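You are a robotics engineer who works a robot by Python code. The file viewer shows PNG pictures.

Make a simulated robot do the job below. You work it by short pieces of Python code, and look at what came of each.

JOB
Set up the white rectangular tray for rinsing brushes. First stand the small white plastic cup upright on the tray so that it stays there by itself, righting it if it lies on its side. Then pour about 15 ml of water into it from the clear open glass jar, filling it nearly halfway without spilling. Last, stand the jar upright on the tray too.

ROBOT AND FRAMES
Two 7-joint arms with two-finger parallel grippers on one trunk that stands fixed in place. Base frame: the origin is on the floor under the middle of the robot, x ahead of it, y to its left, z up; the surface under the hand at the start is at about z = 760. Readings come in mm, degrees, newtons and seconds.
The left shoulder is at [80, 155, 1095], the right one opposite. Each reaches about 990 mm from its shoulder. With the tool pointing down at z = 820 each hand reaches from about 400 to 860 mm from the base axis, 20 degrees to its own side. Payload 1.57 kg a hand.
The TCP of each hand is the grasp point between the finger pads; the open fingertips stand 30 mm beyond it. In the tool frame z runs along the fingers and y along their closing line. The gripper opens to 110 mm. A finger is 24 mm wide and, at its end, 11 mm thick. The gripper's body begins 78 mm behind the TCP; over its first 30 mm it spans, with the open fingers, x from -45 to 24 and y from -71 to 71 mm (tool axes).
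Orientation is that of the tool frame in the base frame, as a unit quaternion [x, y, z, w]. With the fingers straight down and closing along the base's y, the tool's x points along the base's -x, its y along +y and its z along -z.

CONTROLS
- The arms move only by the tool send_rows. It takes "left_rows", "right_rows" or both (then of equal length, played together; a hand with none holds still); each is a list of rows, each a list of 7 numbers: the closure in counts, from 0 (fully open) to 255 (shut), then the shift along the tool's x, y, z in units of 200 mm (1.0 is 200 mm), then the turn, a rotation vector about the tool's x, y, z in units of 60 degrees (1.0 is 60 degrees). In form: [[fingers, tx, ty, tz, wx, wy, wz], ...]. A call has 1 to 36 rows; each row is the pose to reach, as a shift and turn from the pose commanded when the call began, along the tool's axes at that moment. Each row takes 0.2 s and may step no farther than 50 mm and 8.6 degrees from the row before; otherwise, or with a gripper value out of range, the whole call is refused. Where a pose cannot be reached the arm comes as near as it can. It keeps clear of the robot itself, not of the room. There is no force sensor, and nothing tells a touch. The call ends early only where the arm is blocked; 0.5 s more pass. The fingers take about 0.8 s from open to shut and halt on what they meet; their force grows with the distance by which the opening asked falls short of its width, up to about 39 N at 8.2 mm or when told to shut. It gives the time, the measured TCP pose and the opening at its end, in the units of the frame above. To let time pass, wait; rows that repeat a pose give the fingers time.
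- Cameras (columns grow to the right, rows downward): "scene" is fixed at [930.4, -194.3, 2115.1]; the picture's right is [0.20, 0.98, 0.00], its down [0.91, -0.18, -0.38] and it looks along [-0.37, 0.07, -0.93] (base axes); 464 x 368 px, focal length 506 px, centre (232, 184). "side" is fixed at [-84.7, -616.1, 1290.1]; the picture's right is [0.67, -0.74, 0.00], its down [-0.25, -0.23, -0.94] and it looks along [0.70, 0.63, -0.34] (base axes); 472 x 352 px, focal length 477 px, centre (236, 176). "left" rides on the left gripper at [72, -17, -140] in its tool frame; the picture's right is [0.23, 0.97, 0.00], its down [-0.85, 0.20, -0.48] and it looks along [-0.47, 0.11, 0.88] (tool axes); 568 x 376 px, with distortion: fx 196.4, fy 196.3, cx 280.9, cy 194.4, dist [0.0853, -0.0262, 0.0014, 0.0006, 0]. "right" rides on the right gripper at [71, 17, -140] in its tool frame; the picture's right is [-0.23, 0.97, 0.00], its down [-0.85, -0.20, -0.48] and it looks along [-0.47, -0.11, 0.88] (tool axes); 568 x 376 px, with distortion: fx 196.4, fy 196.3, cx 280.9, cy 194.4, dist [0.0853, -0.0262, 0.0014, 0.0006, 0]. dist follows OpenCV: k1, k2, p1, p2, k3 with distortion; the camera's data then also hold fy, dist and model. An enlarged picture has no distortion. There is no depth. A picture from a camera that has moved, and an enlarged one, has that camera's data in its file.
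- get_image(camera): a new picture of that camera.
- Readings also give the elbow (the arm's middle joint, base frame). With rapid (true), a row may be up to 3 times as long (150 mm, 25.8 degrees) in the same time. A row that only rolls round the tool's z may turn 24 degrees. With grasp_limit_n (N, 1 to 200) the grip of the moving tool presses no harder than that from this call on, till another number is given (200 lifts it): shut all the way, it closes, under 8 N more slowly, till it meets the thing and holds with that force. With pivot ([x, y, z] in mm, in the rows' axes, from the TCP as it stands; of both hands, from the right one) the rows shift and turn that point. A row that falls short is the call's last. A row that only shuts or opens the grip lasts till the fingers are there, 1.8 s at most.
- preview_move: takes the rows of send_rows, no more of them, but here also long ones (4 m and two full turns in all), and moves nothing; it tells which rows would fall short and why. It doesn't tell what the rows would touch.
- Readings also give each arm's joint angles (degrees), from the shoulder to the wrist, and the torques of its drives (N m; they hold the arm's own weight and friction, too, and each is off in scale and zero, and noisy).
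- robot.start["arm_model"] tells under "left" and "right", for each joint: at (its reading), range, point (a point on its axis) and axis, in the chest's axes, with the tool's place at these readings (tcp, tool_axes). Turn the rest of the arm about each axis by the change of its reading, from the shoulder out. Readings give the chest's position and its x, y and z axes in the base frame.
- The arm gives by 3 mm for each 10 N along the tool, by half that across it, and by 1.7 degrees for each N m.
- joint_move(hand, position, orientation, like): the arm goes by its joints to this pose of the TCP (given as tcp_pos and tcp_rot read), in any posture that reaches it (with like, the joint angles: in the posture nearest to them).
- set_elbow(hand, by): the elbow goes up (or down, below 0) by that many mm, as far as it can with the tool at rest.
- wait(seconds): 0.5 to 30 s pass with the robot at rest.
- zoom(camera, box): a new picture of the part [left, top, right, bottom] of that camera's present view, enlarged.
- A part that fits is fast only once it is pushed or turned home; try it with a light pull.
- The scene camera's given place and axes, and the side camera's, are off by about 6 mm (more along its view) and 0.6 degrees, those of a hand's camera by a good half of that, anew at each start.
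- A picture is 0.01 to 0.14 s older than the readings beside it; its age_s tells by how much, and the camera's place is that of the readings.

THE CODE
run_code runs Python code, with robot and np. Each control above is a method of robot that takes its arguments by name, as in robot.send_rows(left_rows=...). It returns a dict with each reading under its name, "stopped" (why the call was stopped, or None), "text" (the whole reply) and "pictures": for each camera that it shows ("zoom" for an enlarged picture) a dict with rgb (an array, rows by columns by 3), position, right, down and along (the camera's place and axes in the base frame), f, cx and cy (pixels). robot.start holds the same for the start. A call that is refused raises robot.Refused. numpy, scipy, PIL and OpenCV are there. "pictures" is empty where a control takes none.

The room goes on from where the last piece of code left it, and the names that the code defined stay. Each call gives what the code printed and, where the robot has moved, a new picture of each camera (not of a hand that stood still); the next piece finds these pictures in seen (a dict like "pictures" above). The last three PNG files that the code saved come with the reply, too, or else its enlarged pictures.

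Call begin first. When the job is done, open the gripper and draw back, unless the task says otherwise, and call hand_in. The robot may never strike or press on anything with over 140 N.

Request:
begin()

```text
The code runs in /workdir/runs/start0.
t: 0.0
left_tcp_pos: [504.4, 88.6, 1214.7]
left_tcp_rot: [0.0, 1.0, 0.0, -0.001]
left_opening: 109.9
left_joint angles: [-15.5, 7.8, 0.7, 94.3, -9.0, 80.6, 17.9]
left_joint torques: [-1.55, -10.74, 1.42, -7.89, 0.06, -0.2, 0.02]
left_elbow: [168.2, 189.8, 1477.3]
right_tcp_pos: [429.3, -280.5, 1237.4]
right_tcp_rot: [0.001, 1.0, 0.0, -0.001]
right_opening: 110.0
right_joint angles: [9.3, -5.3, -0.7, 100.5, -9.1, 83.2, -9.0]
right_joint torques: [-2.12, -10.11, 1.82, -7.57, -0.06, 0.01, -0.01]
right_elbow: [82.3, -219.5, 1484.1]
chest position: [81.5, -0.9, 1095.0]
chest axes: [[1.0, -0.0002, -0.0024], [0.0002, 1.0, 0.0003], [0.0024, -0.0003, 1.0]]
at 0 s; pictures: scene, right, left, side
```

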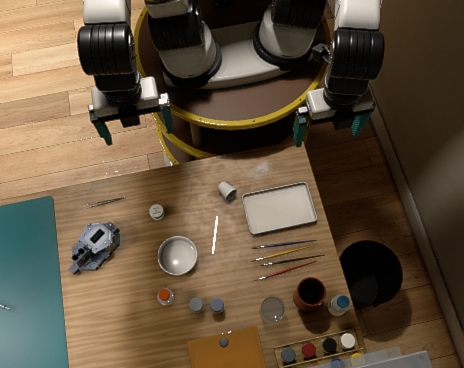

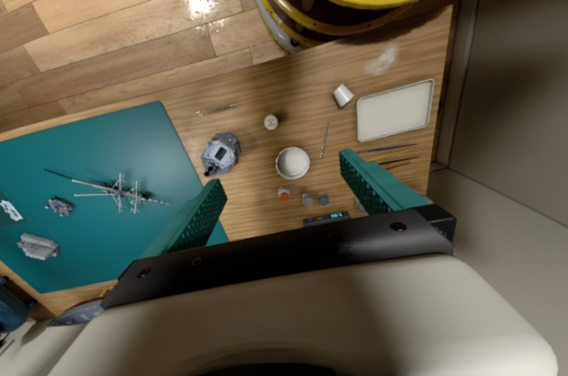

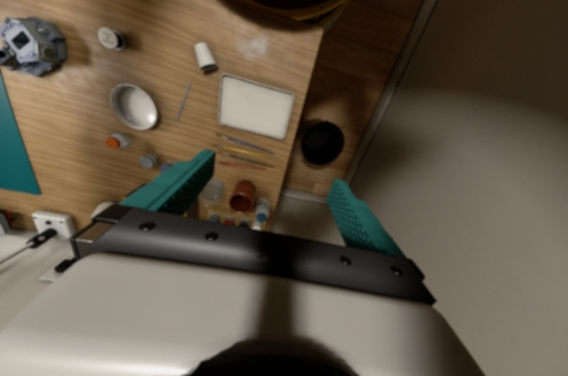

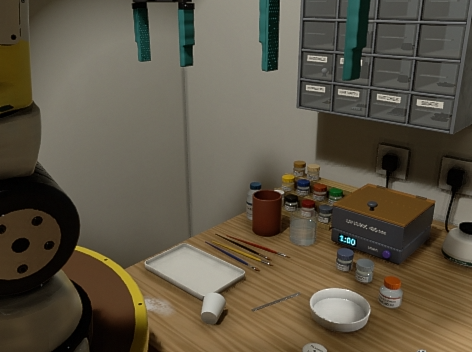

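```python
from PIL import Image
import cv2, json
print(robot.start.keys())
for k,v in robot.start['pictures'].items():
    print(k,{a:b for a,b in v.items() if a!='rgb'})
print(robot.start['arm_model'])
def save(p,name):
    Image.fromarray(p['rgb'] if isinstance(p,dict) else p).save(name)
Z={}
for n,(c,b) in {'a':('scene',[190,150,360,340]),'b':('side',[130,200,290,340]),'c':('side',[240,160,360,270])}.items():
    r=robot.zoom(camera=c,box=b); p=r['pictures']['zoom']; Z[n]=p; save(p,n+'.png'); print(n,p['rgb'].shape,{a:b for a,b in p.items() if a!='rgb'})
```

```text
dict_keys(['stopped', 'text', 't', 'left_tcp_pos', 'left_tcp_rot', 'left_opening', 'left_joint angles', 'left_joint torques', 'left_elbow', 'right_tcp_pos', 'right_tcp_rot', 'right_opening', 'right_joint angles', 'right_joint torques', 'right_elbow', 'chest position', 'chest axes', 'pictures', 'arm_model'])
scene {'position': array([ 930.4, -194.3, 2115.1]), 'right': array([0.1985, 0.9801, 0.    ]), 'down': array([ 0.9084, -0.184 , -0.3755]), 'along': array([-0.368 ,  0.0746, -0.9268]), 'f': 505.5, 'cx': 232.0, 'cy': 184.0, 'age_s': 0.1}
right {'position': array([ 356.9, -264.7, 1375.9]), 'right': array([2.279e-01, 9.736e-01, 9.000e-04]), 'down': array([ 0.8553, -0.2006,  0.4777]), 'along': array([ 0.4653, -0.1082, -0.8785]), 'f': 196.4, 'cx': 280.9, 'cy': 194.4, 'fy': 196.3, 'dist': array([ 0.0853, -0.0262,  0.0014,  0.0006,  0.    ]), 'model': 'radial', 'age_s': 0.053}
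left {'position': array([ 433.1,   72.2, 1354.3]), 'right': array([-2.265e-01,  9.740e-01, -5.000e-04]), 'down': array([0.8556, 0.1992, 0.4779]), 'along': array([ 0.4656,  0.1078, -0.8784]), 'f': 196.4, 'cx': 280.9, 'cy': 194.4, 'fy': 196.3, 'dist': array([ 0.0853, -0.0262,  0.0014,  0.0006,  0.    ]), 'model': 'radial', 'age_s': 0.042}
side {'position': array([ -84.7, -616.1, 1290.1]), 'right': array([ 0.6706, -0.7419,  0.    ]), 'down': array([-0.2547, -0.2302, -0.9392]), 'along': array([ 0.6968,  0.6298, -0.3433]), 'f': 476.6, 'cx': 236.0, 'cy': 176.0, 'age_s': 0.064}
{'left': {'at': [-15.54, 7.75, 0.74, 94.28, -9.04, 80.6, 17.94], 'range': [[-129.0, 129.0], [-84.0, 118.0], [-147.0, 147.0], [2.0, 147.0], [-164.0, 164.0], [-115.0, 115.0], [-172.0, 172.0]], 'point': [[-2.3, 131.4, -147.8], [-2.6, 155.4, 0.3], [12.4, 169.8, 116.1], [84.1, 192.0, 382.9], [196.2, 162.0, 402.7], [418.4, 90.1, 365.0], [418.6, 90.1, 295.0]], 'axis': [[-0.0023, 0.1596, 0.9872], [0.2683, 0.9511, -0.1532], [-0.1276, -0.1225, -0.9842], [0.2806, 0.9473, -0.1543], [-0.9391, 0.3042, 0.1596], [0.3082, 0.9513, 0.0009], [-0.0038, 0.0003, 1.0]], 'slides': [False, False, False, False, False, False, False], 'tcp': [419.3, 90.0, 122.0], 'tool_axes': [[-1.0, 0.0002, -0.0038], [0.0002, 1.0, -0.0003], [0.0038, -0.0003, -1.0]]}, 'right': {'at': [9.28, -5.31, -0.73, 100.53, -9.15, 83.18, -9.03], 'range': [[-129.0, 129.0], [-84.0, 118.0], [-147.0, 147.0], [2.0, 147.0], [-164.0, 164.0], [-115.0, 115.0], [-172.0, 172.0]], 'point': [[-2.3, -130.8, -147.7], [-2.6, -154.6, 0.4], [-13.6, -171.5, 116.3], [-1.5, -218.1, 389.3], [111.0, -242.2, 414.3], [343.0, -279.1, 387.1], [343.3, -279.2, 317.1]], 'axis': [[0.0023, 0.159, -0.9873], [0.1608, 0.9744, 0.1573], [-0.0936, -0.1436, 0.9852], [0.1733, 0.9721, 0.1581], [0.981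, -0.1561, -0.1151], [0.1572, 0.9876, 0.0002], [0.0037, -0.0004, -1.0]], 'slides': [False, False, False, False, False, False, False], 'tcp': [343.9, -279.2, 144.1], 'tool_axes': [[-1.0, 0.0002, -0.0037], [0.0002, 1.0, -0.0004], [0.0037, -0.0004, -1.0]]}}
a (368, 464, 3) {'position': array([ 930.4, -194.3, 2115.1]), 'right': array([0.1985, 0.9801, 0.    ]), 'down': array([ 0.9084, -0.184 , -0.3755]), 'along': array([-0.368 ,  0.0746, -0.9268]), 'f': 979.1, 'cx': 148.7, 'cy': 65.9, 'age_s': 0.1}
b (352, 472, 3) {'position': array([ -84.7, -616.1, 1290.1]), 'right': array([ 0.6706, -0.7419,  0.    ]), 'down': array([-0.2547, -0.2302, -0.9392]), 'along': array([ 0.6968,  0.6298, -0.3433]), 'f': 1198.2, 'cx': 301.4, 'cy': -60.3, 'age_s': 0.064}
c (352, 472, 3) {'position': array([ -84.7, -616.1, 1290.1]), 'right': array([ 0.6706, -0.7419,  0.    ]), 'down': array([-0.2547, -0.2302, -0.9392]), 'along': array([ 0.6968,  0.6298, -0.3433]), 'f': 1525.0, 'cx': 31.2, 'cy': 51.2, 'age_s': 0.064}
at 0 s; pictures: a.png, b.png, c.png
```

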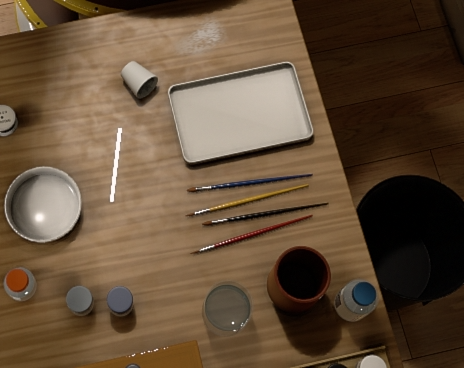

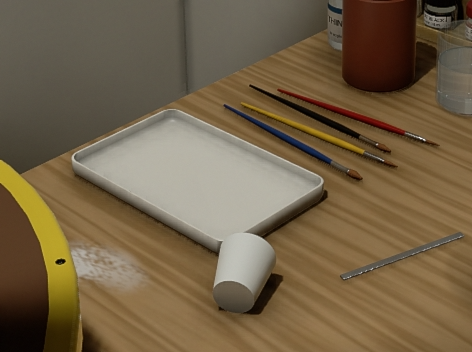

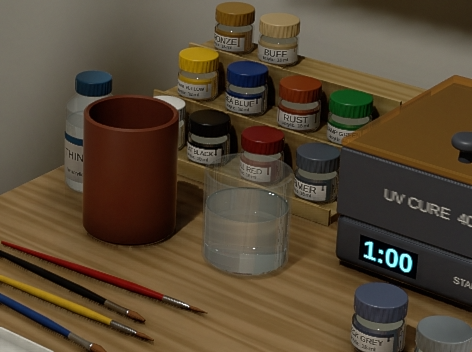

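```python
from scipy.spatial.transform import Rotation as Rot
def ray(p,u,v):
    if 'dist' in p and p.get('dist') is not None:
        K=np.array([[p['f'],0,p['cx']],[0,p.get('fy',p['f']),p['cy']],[0,0,1]])
        x,y=cv2.undistortPoints(np.array([[[u,v]]],float),K,np.array(p['dist']))[0,0]
    else:
        x=(u-p['cx'])/p['f']; y=(v-p['cy'])/p['f']
    d=np.array(p['right'])*x+np.array(p['down'])*y+np.array(p['along'])
    return np.array(p['position']),d/np.linalg.norm(d)
def atz(p,u,v,z):
    o,d=ray(p,u,v); return o+d*(z-o[2])/d[2]
def proj(p,P):
    q=np.array(P,float)-np.array(p['position'])
    x=q@p['right']/(q@p['along']); y=q@p['down']/(q@p['along'])
    if 'dist' in p and p.get('dist') is not None:
        k1,k2,p1,p2,k3=p['dist']; r2=x*x+y*y; c=1+k1*r2+k2*r2*r2+k3*r2**3
        x,y=x*c+2*p1*x*y+p2*(r2+2*x*x), y*c+p1*(r2+2*y*y)+2*p2*x*y
    return np.array([p['cx']+p['f']*x,p['cy']+p.get('fy',p['f'])*y]).T
def tri(obs):
    A=np.zeros((3,3));b=np.zeros(3);rs=[]
    for p,u,v in obs:
        o,d=ray(p,u,v);M=np.eye(3)-np.outer(d,d);A+=M;b+=M@o;rs.append((o,M))
    X=np.linalg.solve(A,b); return X,[round(float(np.linalg.norm(M@(X-o))),1) for o,M in rs]
def zm(c,b,name,up=2):
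    p=robot.zoom(camera=c,box=[float(x) for x in b])['pictures']['zoom']
    if up!=1:
        p=dict(p); p['rgb']=cv2.resize(p['rgb'],None,fx=up,fy=up,interpolation=cv2.INTER_CUBIC)
        p['f']*=up; p['cx']=p['cx']*up; p['cy']=p['cy']*up
        if 'fy' in p: p['fy']*=up
    Z[name]=p; save(p,name+'.png'); return p
np.set_printoptions(precision=1,suppress=True)
zm('scene',[200,165,277,226],'sc_cup'); zm('side',[175,275,253,333],'sd_cup'); zm('side',[265,195,343,253],'sd_jar')
```

```text
at 0 s; pictures: sc_cup.png, sd_cup.png, sd_jar.png
```

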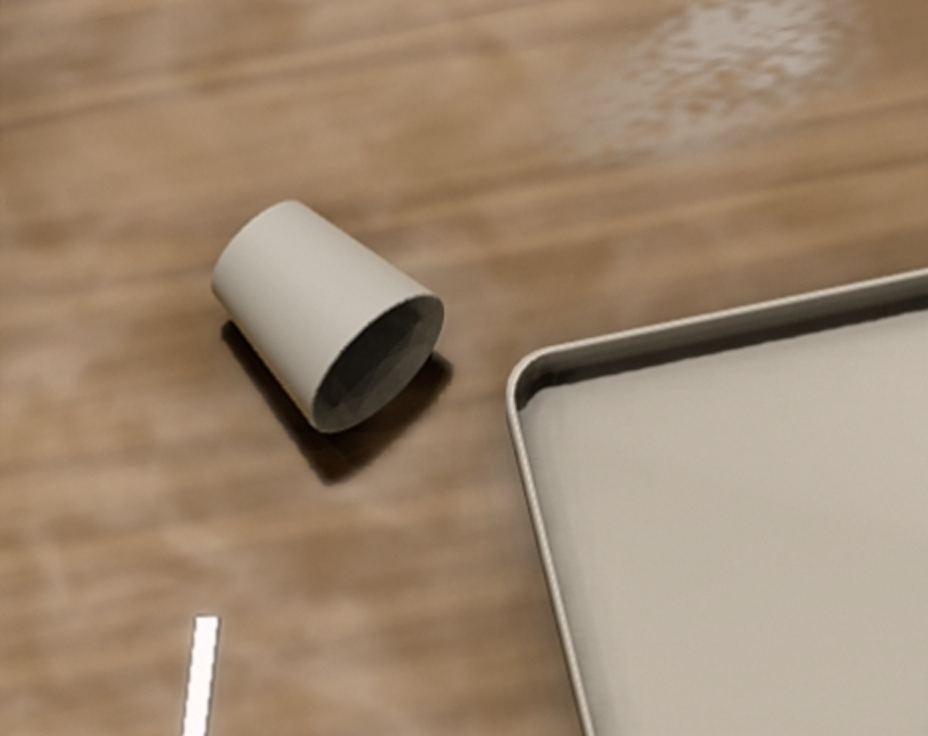

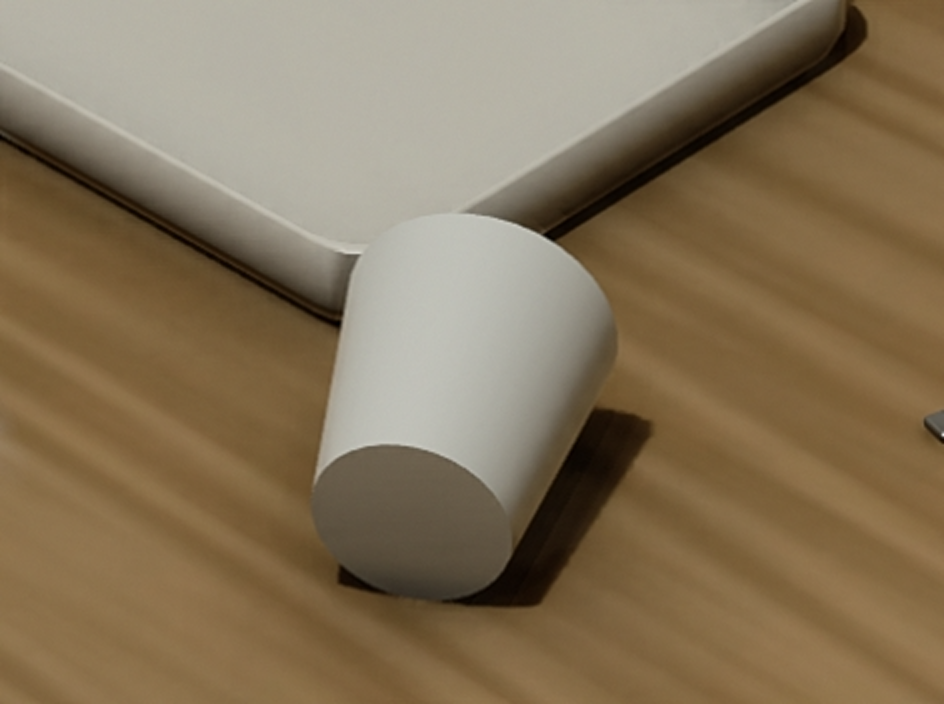

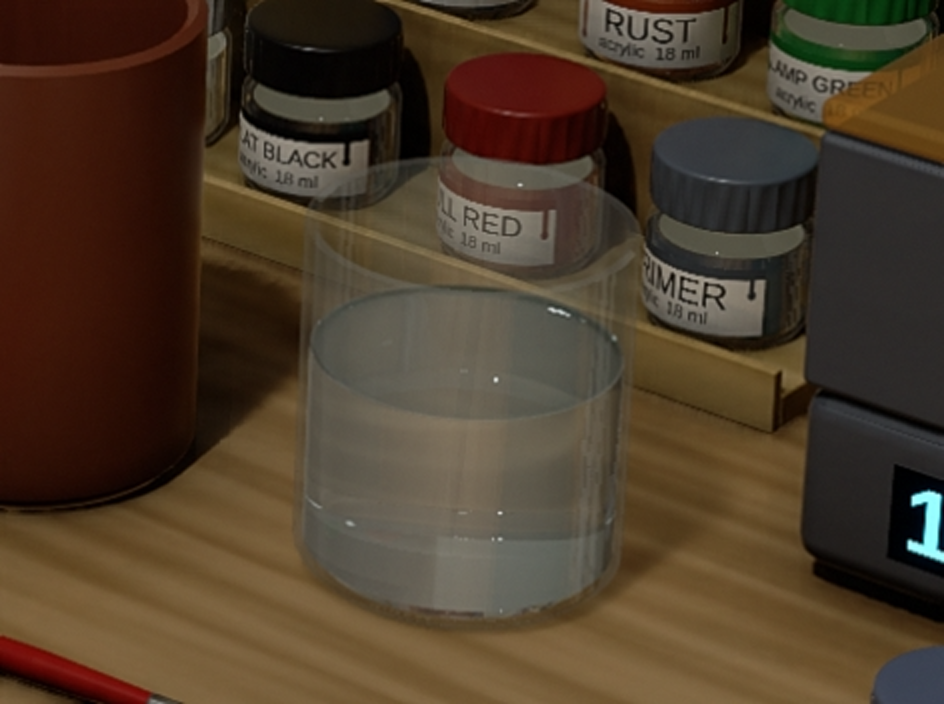

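```python
a,b,c=Z['a'],Z['b'],Z['c']
print('ruler ends',tri([(a,120,129),(b,342,277)]),tri([(a,112,201),(b,463,235)]))
print('brush tips',tri([(a,187,190),(b,362,179)]),tri([(a,185,215),(b,398,166)]),tri([(a,191,254),(b,440,145)]))
print('brush ends',tri([(a,312,176),(b,223,105)]),tri([(a,328,204),(b,249,85)]))
print('tray',tri([(a,170,88),(b,221,245)]),tri([(a,293,63),(b,73,155)]),tri([(a,313,137),(b,171,109)]),tri([(a,188,163),(b,323,180)]))
s=Z['sc_cup'];d=Z['sd_cup']
print('cup mouth', tri([(s,378,362),(d,485,320)]),'base',tri([(s,255,250),(d,411,522)]))
print('jar', atz(Z['sd_jar'],458,552,760), tri([(a,227,307),(Z['sd_jar'],474,225)]))
print('mug', tri([(a,303,272),(c,131,112)]))
zm('scene',[240,270,317,331],'sc_jar')
zm('right',[300,60,450,160],'r1'); zm('left',[170,30,320,130],'l1')
```

```text
ruler ends (array([ 480.8, -145.4,  759.8]), [0.5, 0.5]) (array([ 584.4, -178. ,  759. ]), [1.1, 1.1])
brush tips (array([591. , -71.2, 762.2]), [1.6, 1.6]) (array([625.9, -81.8, 763.3]), [1.6, 1.6]) (array([680.8, -85.4, 761.6]), [1.8, 1.8])
brush ends (array([606. , 108.4, 761.3]), [1.2, 1.2]) (array([650.5, 119.1, 761.9]), [2.0, 2.0])
tray (array([437.7, -62.8, 771.4]), [0.5, 0.5]) (array([439.3, 120.4, 776.5]), [3.6, 3.6]) (array([553.4, 122. , 773.2]), [1.5, 1.5]) (array([554.8, -61.3, 773.2]), [0.3, 0.3])
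cup mouth (array([433.4, -95.8, 780.4]), [0.7, 0.7]) base (array([ 397.1, -117.6,  774.9]), [0.2, 0.2])
jar [767.5 -58.9 760. ] (array([768.3, -58.3, 829.5]), [0.2, 0.2])
mug (array([749.9,  41.4, 855. ]), [3.2, 3.2])
at 0 s; pictures: sc_jar.png, r1.png, l1.png
```

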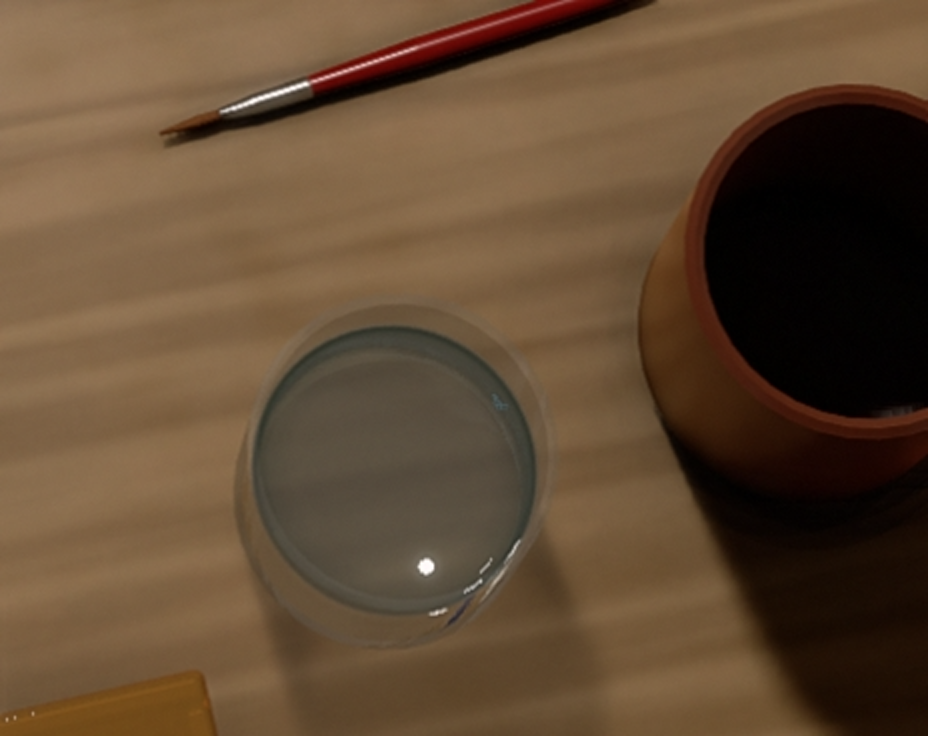

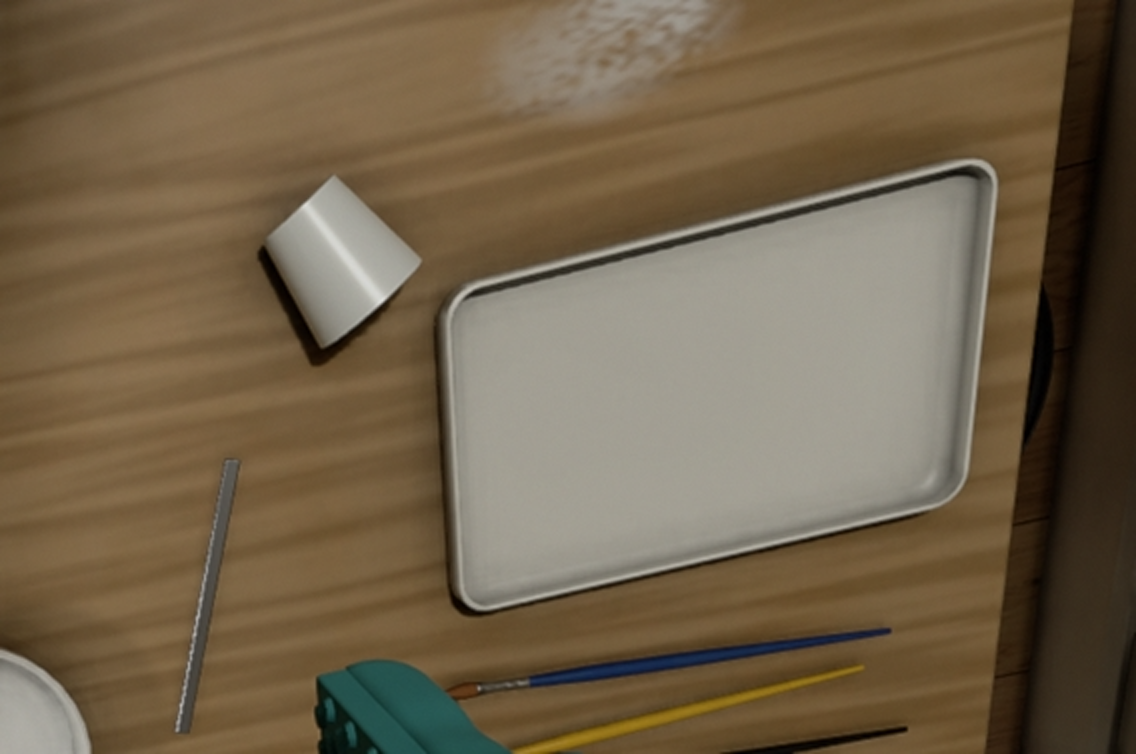

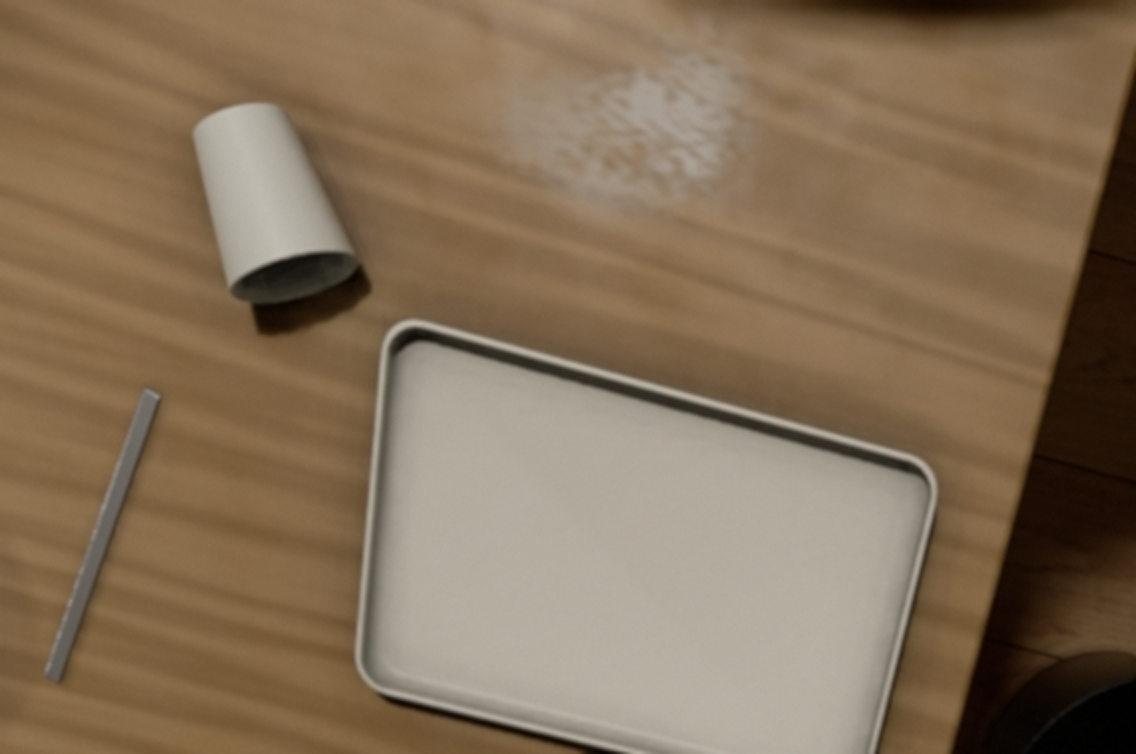

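```python
S0=robot.start['pictures']
CMD={h:[np.array(robot.start[h+'_tcp_pos'],float),Rot.from_quat(robot.start[h+'_tcp_rot'])] for h in ('left','right')}
GR={'left':0,'right':0}
LAST=robot.start
def cnt(w): return float(np.clip(255*(1-w/110),0,255))
def ori(az,el,roll=0):
    # tool z at azimuth az, el degrees below horizontal (90 = down, >90 = pointing back); roll 0: camera on the under/near side
    R0=Rot.from_quat([0,1,0,0])
    return Rot.from_euler('z',az,degrees=True)*Rot.from_euler('y',-(90-el),degrees=True)*R0*Rot.from_euler('z',roll,degrees=True)
def mkrows(h,poses,g):
    p0,R0=CMD[h]
    return [[g]+list(R0.inv().apply(p-p0)/200)+list(np.degrees((R0.inv()*R).as_rotvec())/60) for p,R in poses]
def interp(p0,R0,p1,R1,v=30,w=6,ease=True,nmin=1):
    d=np.linalg.norm(p1-p0); rv=(R0.inv()*R1).as_rotvec(); an=np.degrees(np.linalg.norm(rv))
    k=1.5 if ease else 1
    n=int(max(nmin,np.ceil(k*d/v),np.ceil(k*an/w)))
    s=np.arange(1,n+1)/n
    if ease: s=s*s*(3-2*s)
    return [(p0+(p1-p0)*t,R0*Rot.from_rotvec(rv*t)) for t in s]
def report(h,r):
    p=np.array(r[h+'_tcp_pos']);R=Rot.from_quat(r[h+'_tcp_rot'])
    print(h,'t',r['t'],'pos',p,'err',p-CMD[h][0],'rot err',np.degrees((R*CMD[h][1].inv()).as_rotvec()),'open',r[h+'_opening'],'stopped',r['stopped'],'\n   q',r[h+'_joint angles'],'elbow',r[h+'_elbow'])
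def play(h,poses,g=None,quiet=False,**kw):
    global LAST
    if g is not None: GR[h]=g
    for i in range(0,len(poses),36):
        ch=poses[i:i+36]
        r=robot.send_rows(**{h+'_rows':mkrows(h,ch,GR[h])},**kw); LAST=r
        CMD[h]=[np.array(ch[-1][0],float),ch[-1][1]]
        if r['stopped']:
            report(h,r); print(r['text']); sync(h,r); raise RuntimeError('stopped')
    if not quiet: report(h,r)
    return r
def sync(h,r): CMD[h]=[np.array(r[h+'_tcp_pos'],float),Rot.from_quat(r[h+'_tcp_rot'])]
def go(h,p=None,R=None,g=None,v=30,w=6,ease=True,nmin=1,**kw):
    p0,R0=CMD[h]
    return play(h,interp(p0,R0,p0 if p is None else np.array(p,float),R0 if R is None else R,v,w,ease,nmin),g,**kw)
def prev(h,ways):
    r=robot.preview_move(**{h+'_rows':mkrows(h,[(np.array(p,float),R) for p,R in ways],GR[h])}); print(r['text']); return r
sc=S0['scene']
print('uv box top corner',tri([(Z['sc_jar'],205,672),(c,343,140)]), tri([(Z['sc_jar'],205,672),(Z['sd_jar'],825,125)]))
print('rack corner',atz(Z['sd_jar'],778,430,760),atz(Z['sd_jar'],205,240,760))
print('paints',tri([(a,121,299),(c,381,297)]),tri([(a,80,299),(c,445,333)]))
print('mug base',atz(c,130,222,760), atz(Z['sc_jar'],640,330,760), atz(Z['sc_jar'],700,470,760))
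print('bowl',atz(a,43,204,785), 'orange',atz(a,17,279,800))
prev('right',[([440,-110,930],ori(31,90)),([440,-95,830],ori(31,128)),([430,-98,793],ori(31,128)),([430,-98,900],ori(31,128)),([480,-20,900],ori(50,90)),([490,30,850],ori(60,45)),([490,30,800],ori(60,45))])
```

```text
uv box top corner (array([ 805.2, -109. ,  857.5]), [2.0, 2.0]) (array([ 804.8, -108.7,  853.8]), [2.0, 2.0])
rack corner [855.2 -77.  760. ] [850.9  65.4 760. ]
paints (array([ 726.4, -191.4,  794.2]), [1.2, 1.2]) (array([ 715.1, -244.3,  792.9]), [0.6, 0.6])
mug base [756.5  41.  760. ] [742.3   9.2 760. ] [774.2  14.7 760. ]
bowl [ 575.7 -271.9  785. ] orange [ 673.5 -321.2  800. ]
every row is in reach
at 0 s; pictures: scene, side
```

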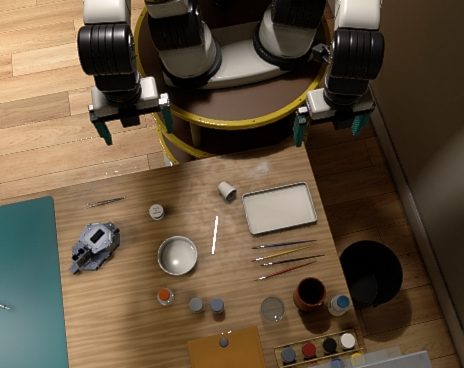

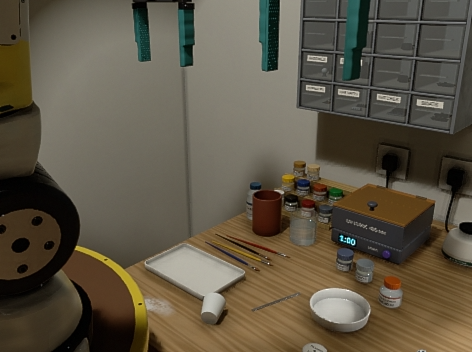

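```python
print('wall base',atz(sc,378,120,0),atz(sc,440,280,0))
sd=S0['side']
for u,v in [(298,108),(462,132)]:
    o,d=ray(sd,u,v); print([ (o+d*(x-o[0])/d[0]) for x in (850,900,950,1000)])
go('left',[480,200,1215])
go('right',[440,-110,930],ori(31,90))
```

```text
wall base [-93.6 722.1   0. ] [689.2 744.3   0. ]
[array([ 850. ,   28.9, 1051.6]), array([ 900. ,   63.4, 1038.9]), array([ 950. ,   97.9, 1026.1]), array([1000. ,  132.4, 1013.4])]
[array([ 850. , -346.7, 1059.1]), array([ 900. , -332.3, 1046.8]), array([ 950. , -317.9, 1034.4]), array([1000. , -303.5, 1022. ])]
left t 2.2 pos [ 478.9  200.2 1214.9] err [-1.1  0.2 -0.1] rot err [0. 0. 0.] open 109.9 stopped None 
   q [-7.3, 1.3, -5.4, 99.1, -9.2, 80.0, 3.5] elbow [126.6, 216.5, 1481.6]
right t 6.7 pos [ 441.2 -108.9  930.9] err [1.2 1.1 0.9] rot err [ 0.1  0.1 -0.1] open 110.0 stopped None 
   q [-3.4, 18.9, 6.4, 132.7, -21.4, 31.8, -2.8] elbow [242.1, -198.4, 1450.0]
at 7 s; pictures: scene, right, left, side
```

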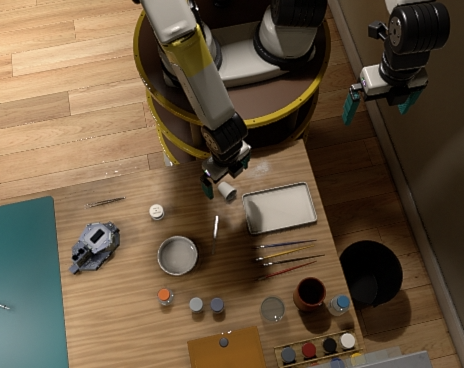

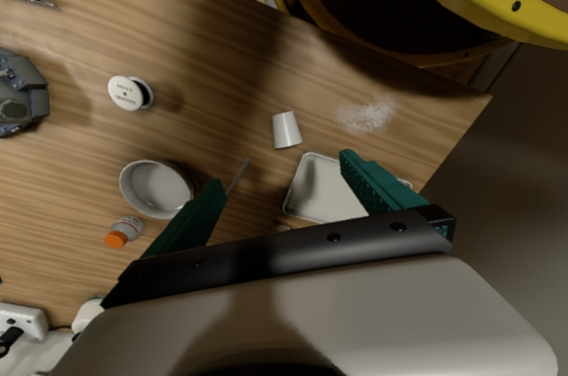

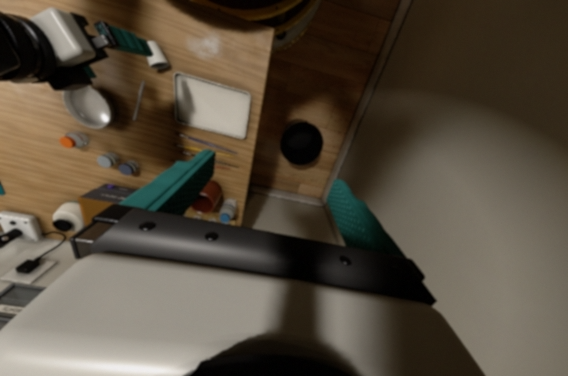

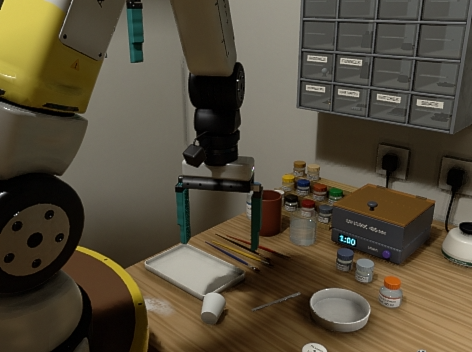

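```python
def zat(c,P,half,name,up=2):
    p=robot.get_image(camera=c)['pictures'][c]
    u,v=proj(p,P); H,W=p['rgb'].shape[:2]
    hh=half*H/W
    u=np.clip(u,half,W-half); v=np.clip(v,hh,H-hh)
    return zm(c,[round(u-half),round(v-hh),round(u+half),round(v+hh)],name,up)
def circ(C,n,r,N=72):
    n=np.array(n,float);n/=np.linalg.norm(n); e1=np.cross(n,[0.3,0.2,1]);e1/=np.linalg.norm(e1);e2=np.cross(n,e1)
    t=np.linspace(0,2*np.pi,N+1); return np.array(C)+r*(np.outer(np.cos(t),e1)+np.outer(np.sin(t),e2))
def draw(p,curves,name,col=(255,0,0)):
    im=p['rgb'].copy()
    for c in curves:
        uv=proj(p,c)-0.5; cv2.polylines(im,[np.round(uv*16).astype(np.int32)],False,col,1,cv2.LINE_AA,4)
    save(im,name+'.png')
def fingerbox(h,op,P=None,R=None):
    if P is None: P=np.array(LAST[h+'_tcp_pos']);R=Rot.from_quat(LAST[h+'_tcp_rot'])
    out=[]
    for s in (-1,1):
        for y in (op/2,op/2+11):
            out.append(P+R.apply([[-12,s*y,-30],[-12,s*y,30],[12,s*y,30],[12,s*y,-30]]))
    return out
cupb=np.array([397.1,-117.6,774.9]);cupm=np.array([433.4,-95.8,780.4])
p=zat('right',(cupb+cupm)/2,48,'r_cup1'); draw(p,[circ(cupb,cupm-cupb,14.5),circ(cupm,cupm-cupb,19.5)],'o1')
p=zm('side',[150,135,290,260],'sd_f'); draw(p,fingerbox('right',110),'o2')
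p=zm('right',[170,110,400,260],'r_f'); draw(p,fingerbox('right',110),'o3')
```

```text
at 7 s; pictures: o2.png, r_f.png, o3.png
```

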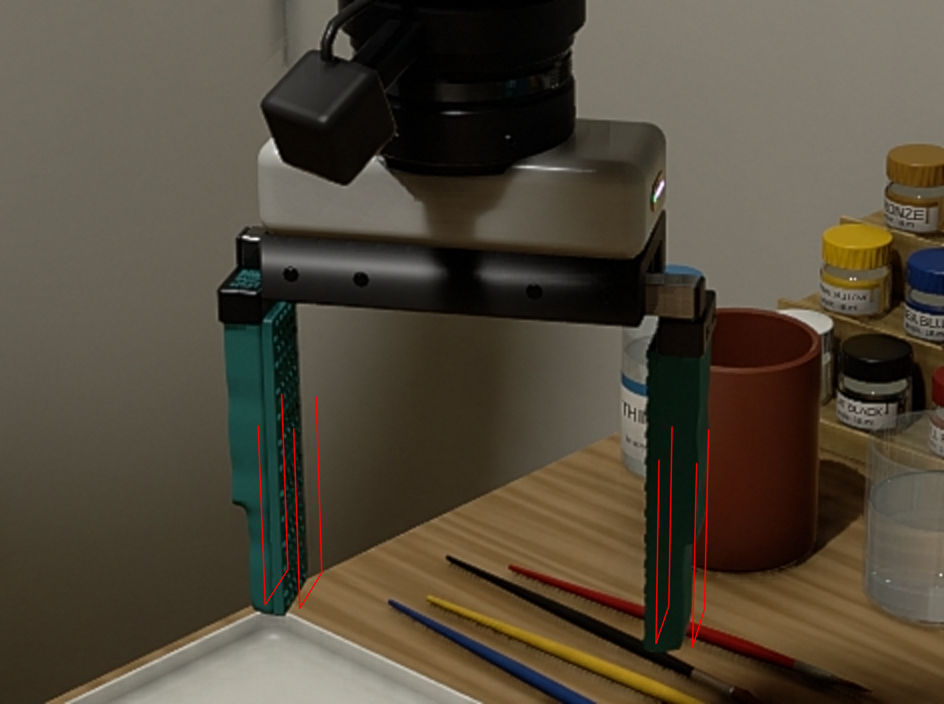

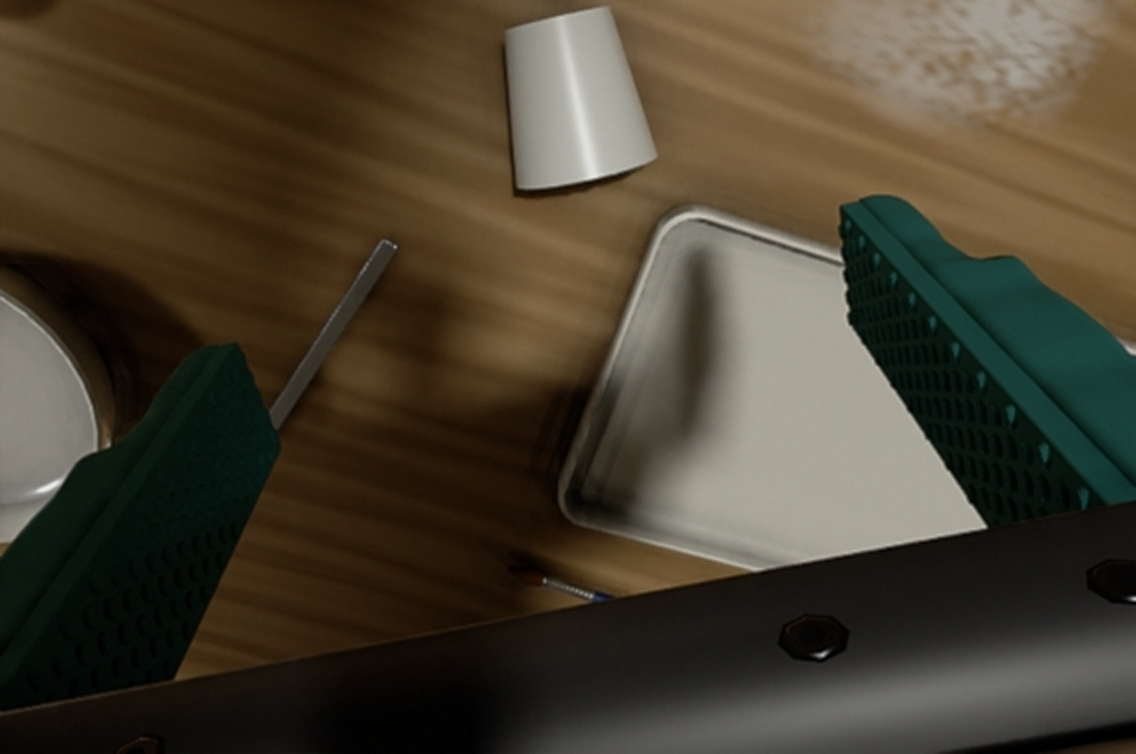

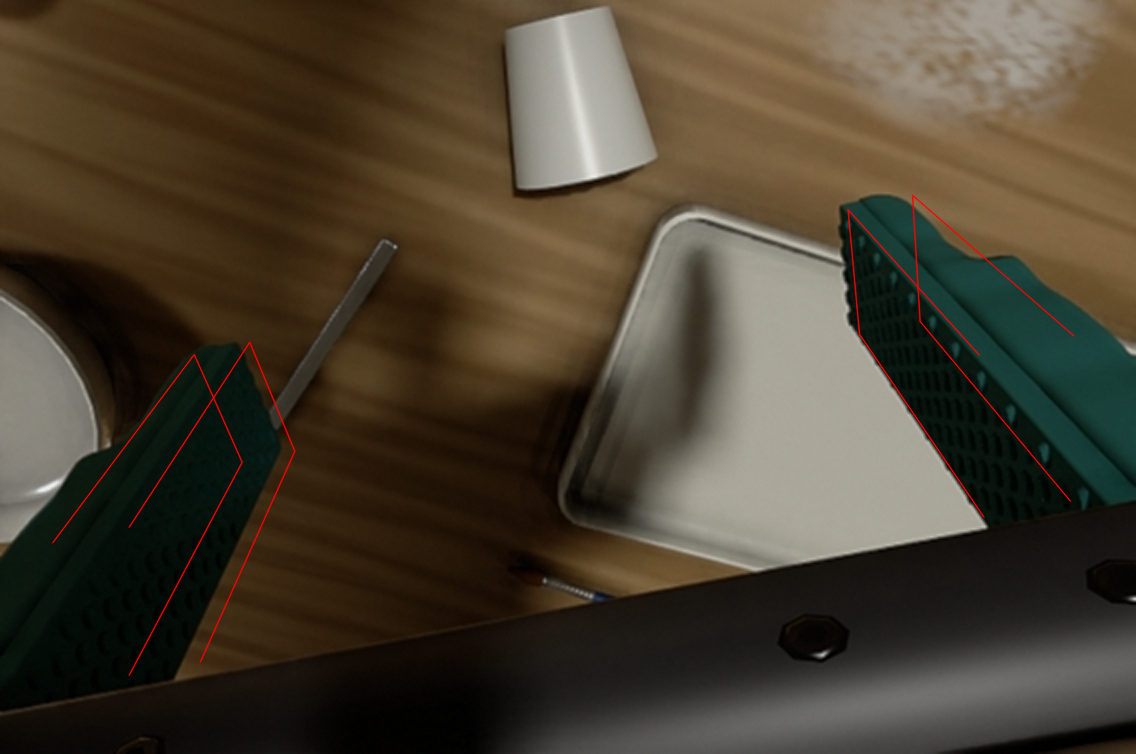

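```python
VIEWS=[]
def view(c,box=None,tag=''):
    if box is None: p=robot.get_image(camera=c)['pictures'][c]
    else: p=robot.zoom(camera=c,box=[float(x) for x in box])['pictures']['zoom']
    p=dict(p); p['cam']=c; p['tag']=tag; VIEWS.append(p); return p
def vat(c,P,half,tag=''):
    p=robot.get_image(camera=c)['pictures'][c]
    u,v=proj(p,P); H,W=p['rgb'].shape[:2]; hh=half*H/W
    u=np.clip(u,half,W-half); v=np.clip(v,hh,H-hh)
    return view(c,[round(u-half),round(v-hh),round(u+half),round(v+hh)],tag)
for k in ('a','b'):
    p=dict(Z[k]);p['cam']={'a':'scene','b':'side'}[k];p['tag']='tab';VIEWS.append(p)
for k,cm in (('sc_cup','scene'),('sd_cup','side'),('r1','right'),('l1','left'),('r_cup1','right')):
    p=dict(Z[k]);p['cam']=cm;p['tag']='cup';VIEWS.append(p)
for k,cm in (('sc_jar','scene'),('sd_jar','side')):
    p=dict(Z[k]);p['cam']=cm;p['tag']='jar';VIEWS.append(p)
cc=(cupb+cupm)/2; jc=np.array([768,-58,795.])
view('right',[100,10,440,235],'tab')
go('right',[480,-80,900],ori(100,90)); view('right',[100,10,440,235],'tab'); vat('right',cc,48,'cup')
go('right',[500,-130,900],ori(-40,90)); view('right',[100,10,440,235],'tab'); vat('right',cc,48,'cup')
go('right',[470,-80,880],ori(31,120)); view('right',[100,10,440,235],'tab'); vat('right',cc,48,'cup')
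```

```text
right t 10.6 pos [479.9 -78.9 900.2] err [-0.1  1.1  0.2] rot err [-0.2  0.1 -0.2] open 110.0 stopped None 
   q [5.8, 29.0, 21.0, 126.0, -35.5, 34.1, -56.0] elbow [301.3, -215.6, 1417.9]
right t 17.9 pos [ 501.3 -129.4  900.6] err [1.3 0.6 0.6] rot err [ 0.3  0.  -0.1] open 110.0 stopped None 
   q [-16.7, 28.3, -14.7, 123.4, -4.1, 29.7, 47.2] elbow [291.8, -152.7, 1427.5]
right t 22.1 pos [469.9 -78.5 879.4] err [-0.1  1.5 -0.6] rot err [ 0.  -0.2 -0.1] open 110.0 stopped None 
   q [-12.8, 43.9, 3.5, 105.8, -19.4, 64.3, 1.2] elbow [372.1, -126.5, 1360.0]
at 22 s; pictures: scene, right, side, 028_zoom.png, 030_zoom.png, 032_zoom.png
```

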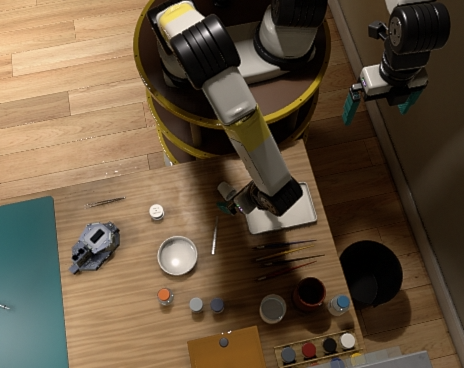

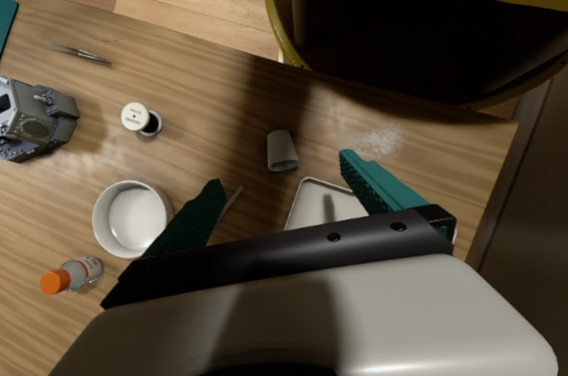

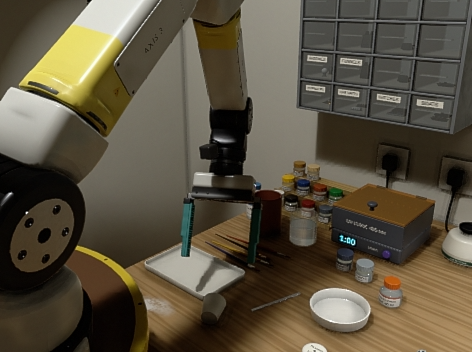

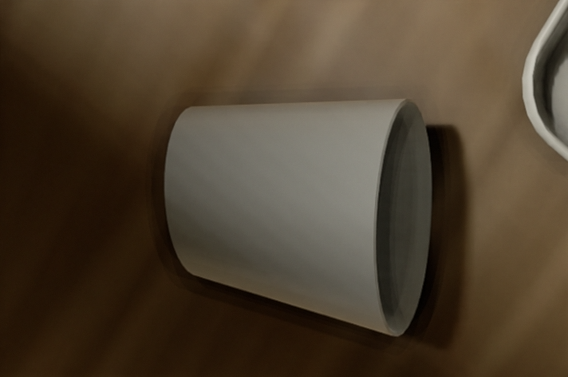

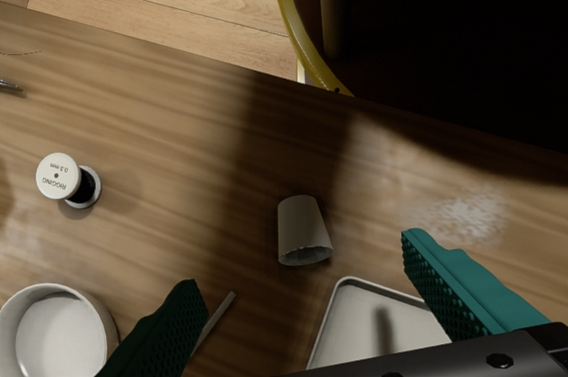

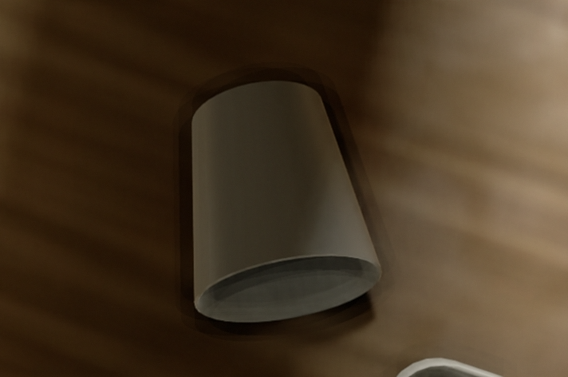

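```python
go('right',[600,-80,930],ori(45,80)); view('right',[100,10,440,235],'tab')
go('right',[730,-85,925],ori(45,65)); view('right',[100,10,440,235],'tab'); vat('right',jc,60,'jar')
go('right',[690,-110,880],ori(35,45)); view('right',[100,10,440,235],'tab'); vat('right',jc,60,'jar')
```

```text
right t 24.8 pos [600.3 -81.  929.7] err [ 0.3 -1.  -0.3] rot err [ 0.1 -0.  -0. ] open 110.0 stopped None 
   q [3.8, 32.6, 13.5, 108.9, -18.5, 33.7, -23.4] elbow [324.6, -210.0, 1400.8]
right t 26.6 pos [728.8 -85.2 925. ] err [-1.2 -0.2  0. ] rot err [-0.1  0.2  0.3] open 110.0 stopped None 
   q [14.3, 44.6, 22.3, 90.9, -13.5, 29.6, -36.4] elbow [373.4, -253.8, 1335.8]
right t 28.5 pos [ 690.4 -108.9  879.4] err [ 0.4  1.1 -0.6] rot err [-0.  -0.2 -0.2] open 110.0 stopped None 
   q [33.5, 47.4, 33.9, 113.9, -12.9, -8.3, -40.9] elbow [347.3, -343.5, 1308.9]
at 30 s; pictures: scene, right, side, 039_zoom.png, 041_zoom.png, 043_zoom.png
```

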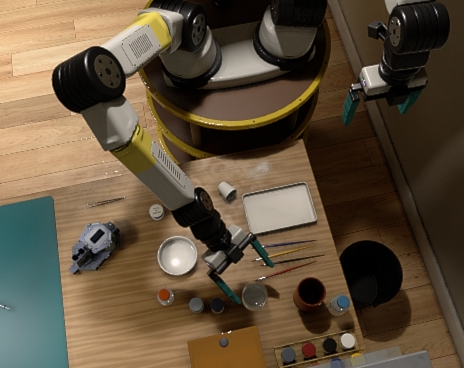

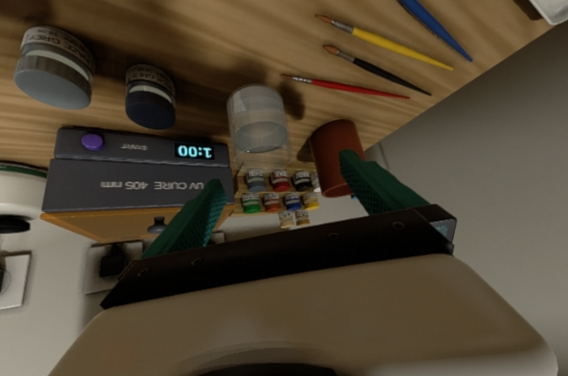

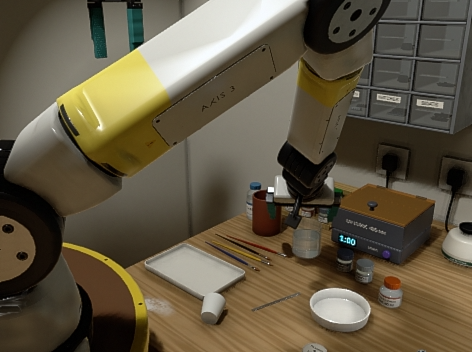

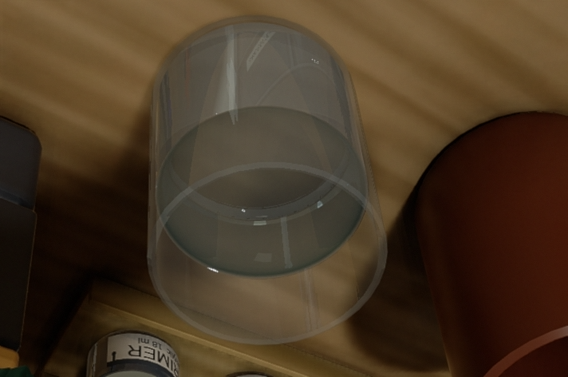

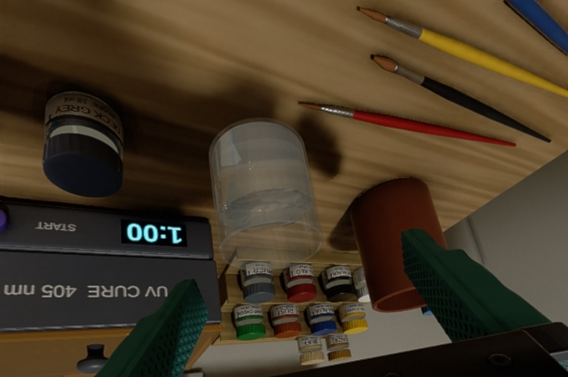

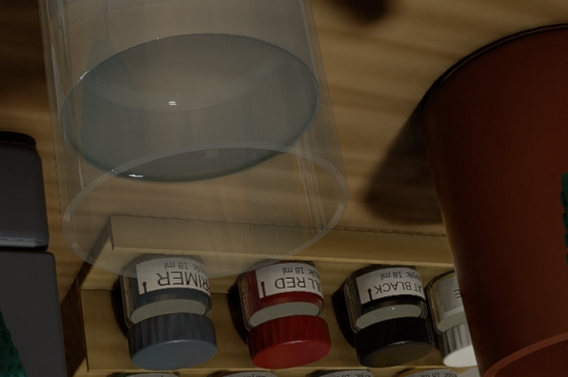

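```python
import os; print(sorted(os.listdir('.')))
p1=zm('scene',[200,240,340,350],'chk1'); p2=zm('side',[240,160,380,280],'chk2')
print(atz(sc,254,296,815))
ims=[v['rgb'] for v in VIEWS[-5:]]
save(np.vstack([np.hstack(ims[:2]),np.hstack(ims[2:4])]),'chk3.png')
```

```text
['.link', '.mark', '.new', '.shown', 'a.png', 'b.png', 'c.png', 'l1.png', 'now.json', 'o1.png', 'o2.png', 'o3.png', 'pics', 'printed.txt', 'r1.png', 'r_cup1.png', 'r_f.png', 'sc_cup.png', 'sc_jar.png', 'sd_cup.png', 'sd_f.png', 'sd_jar.png']
[726.9 -95.8 815. ]
at 30 s; pictures: chk1.png, chk2.png, chk3.png
```

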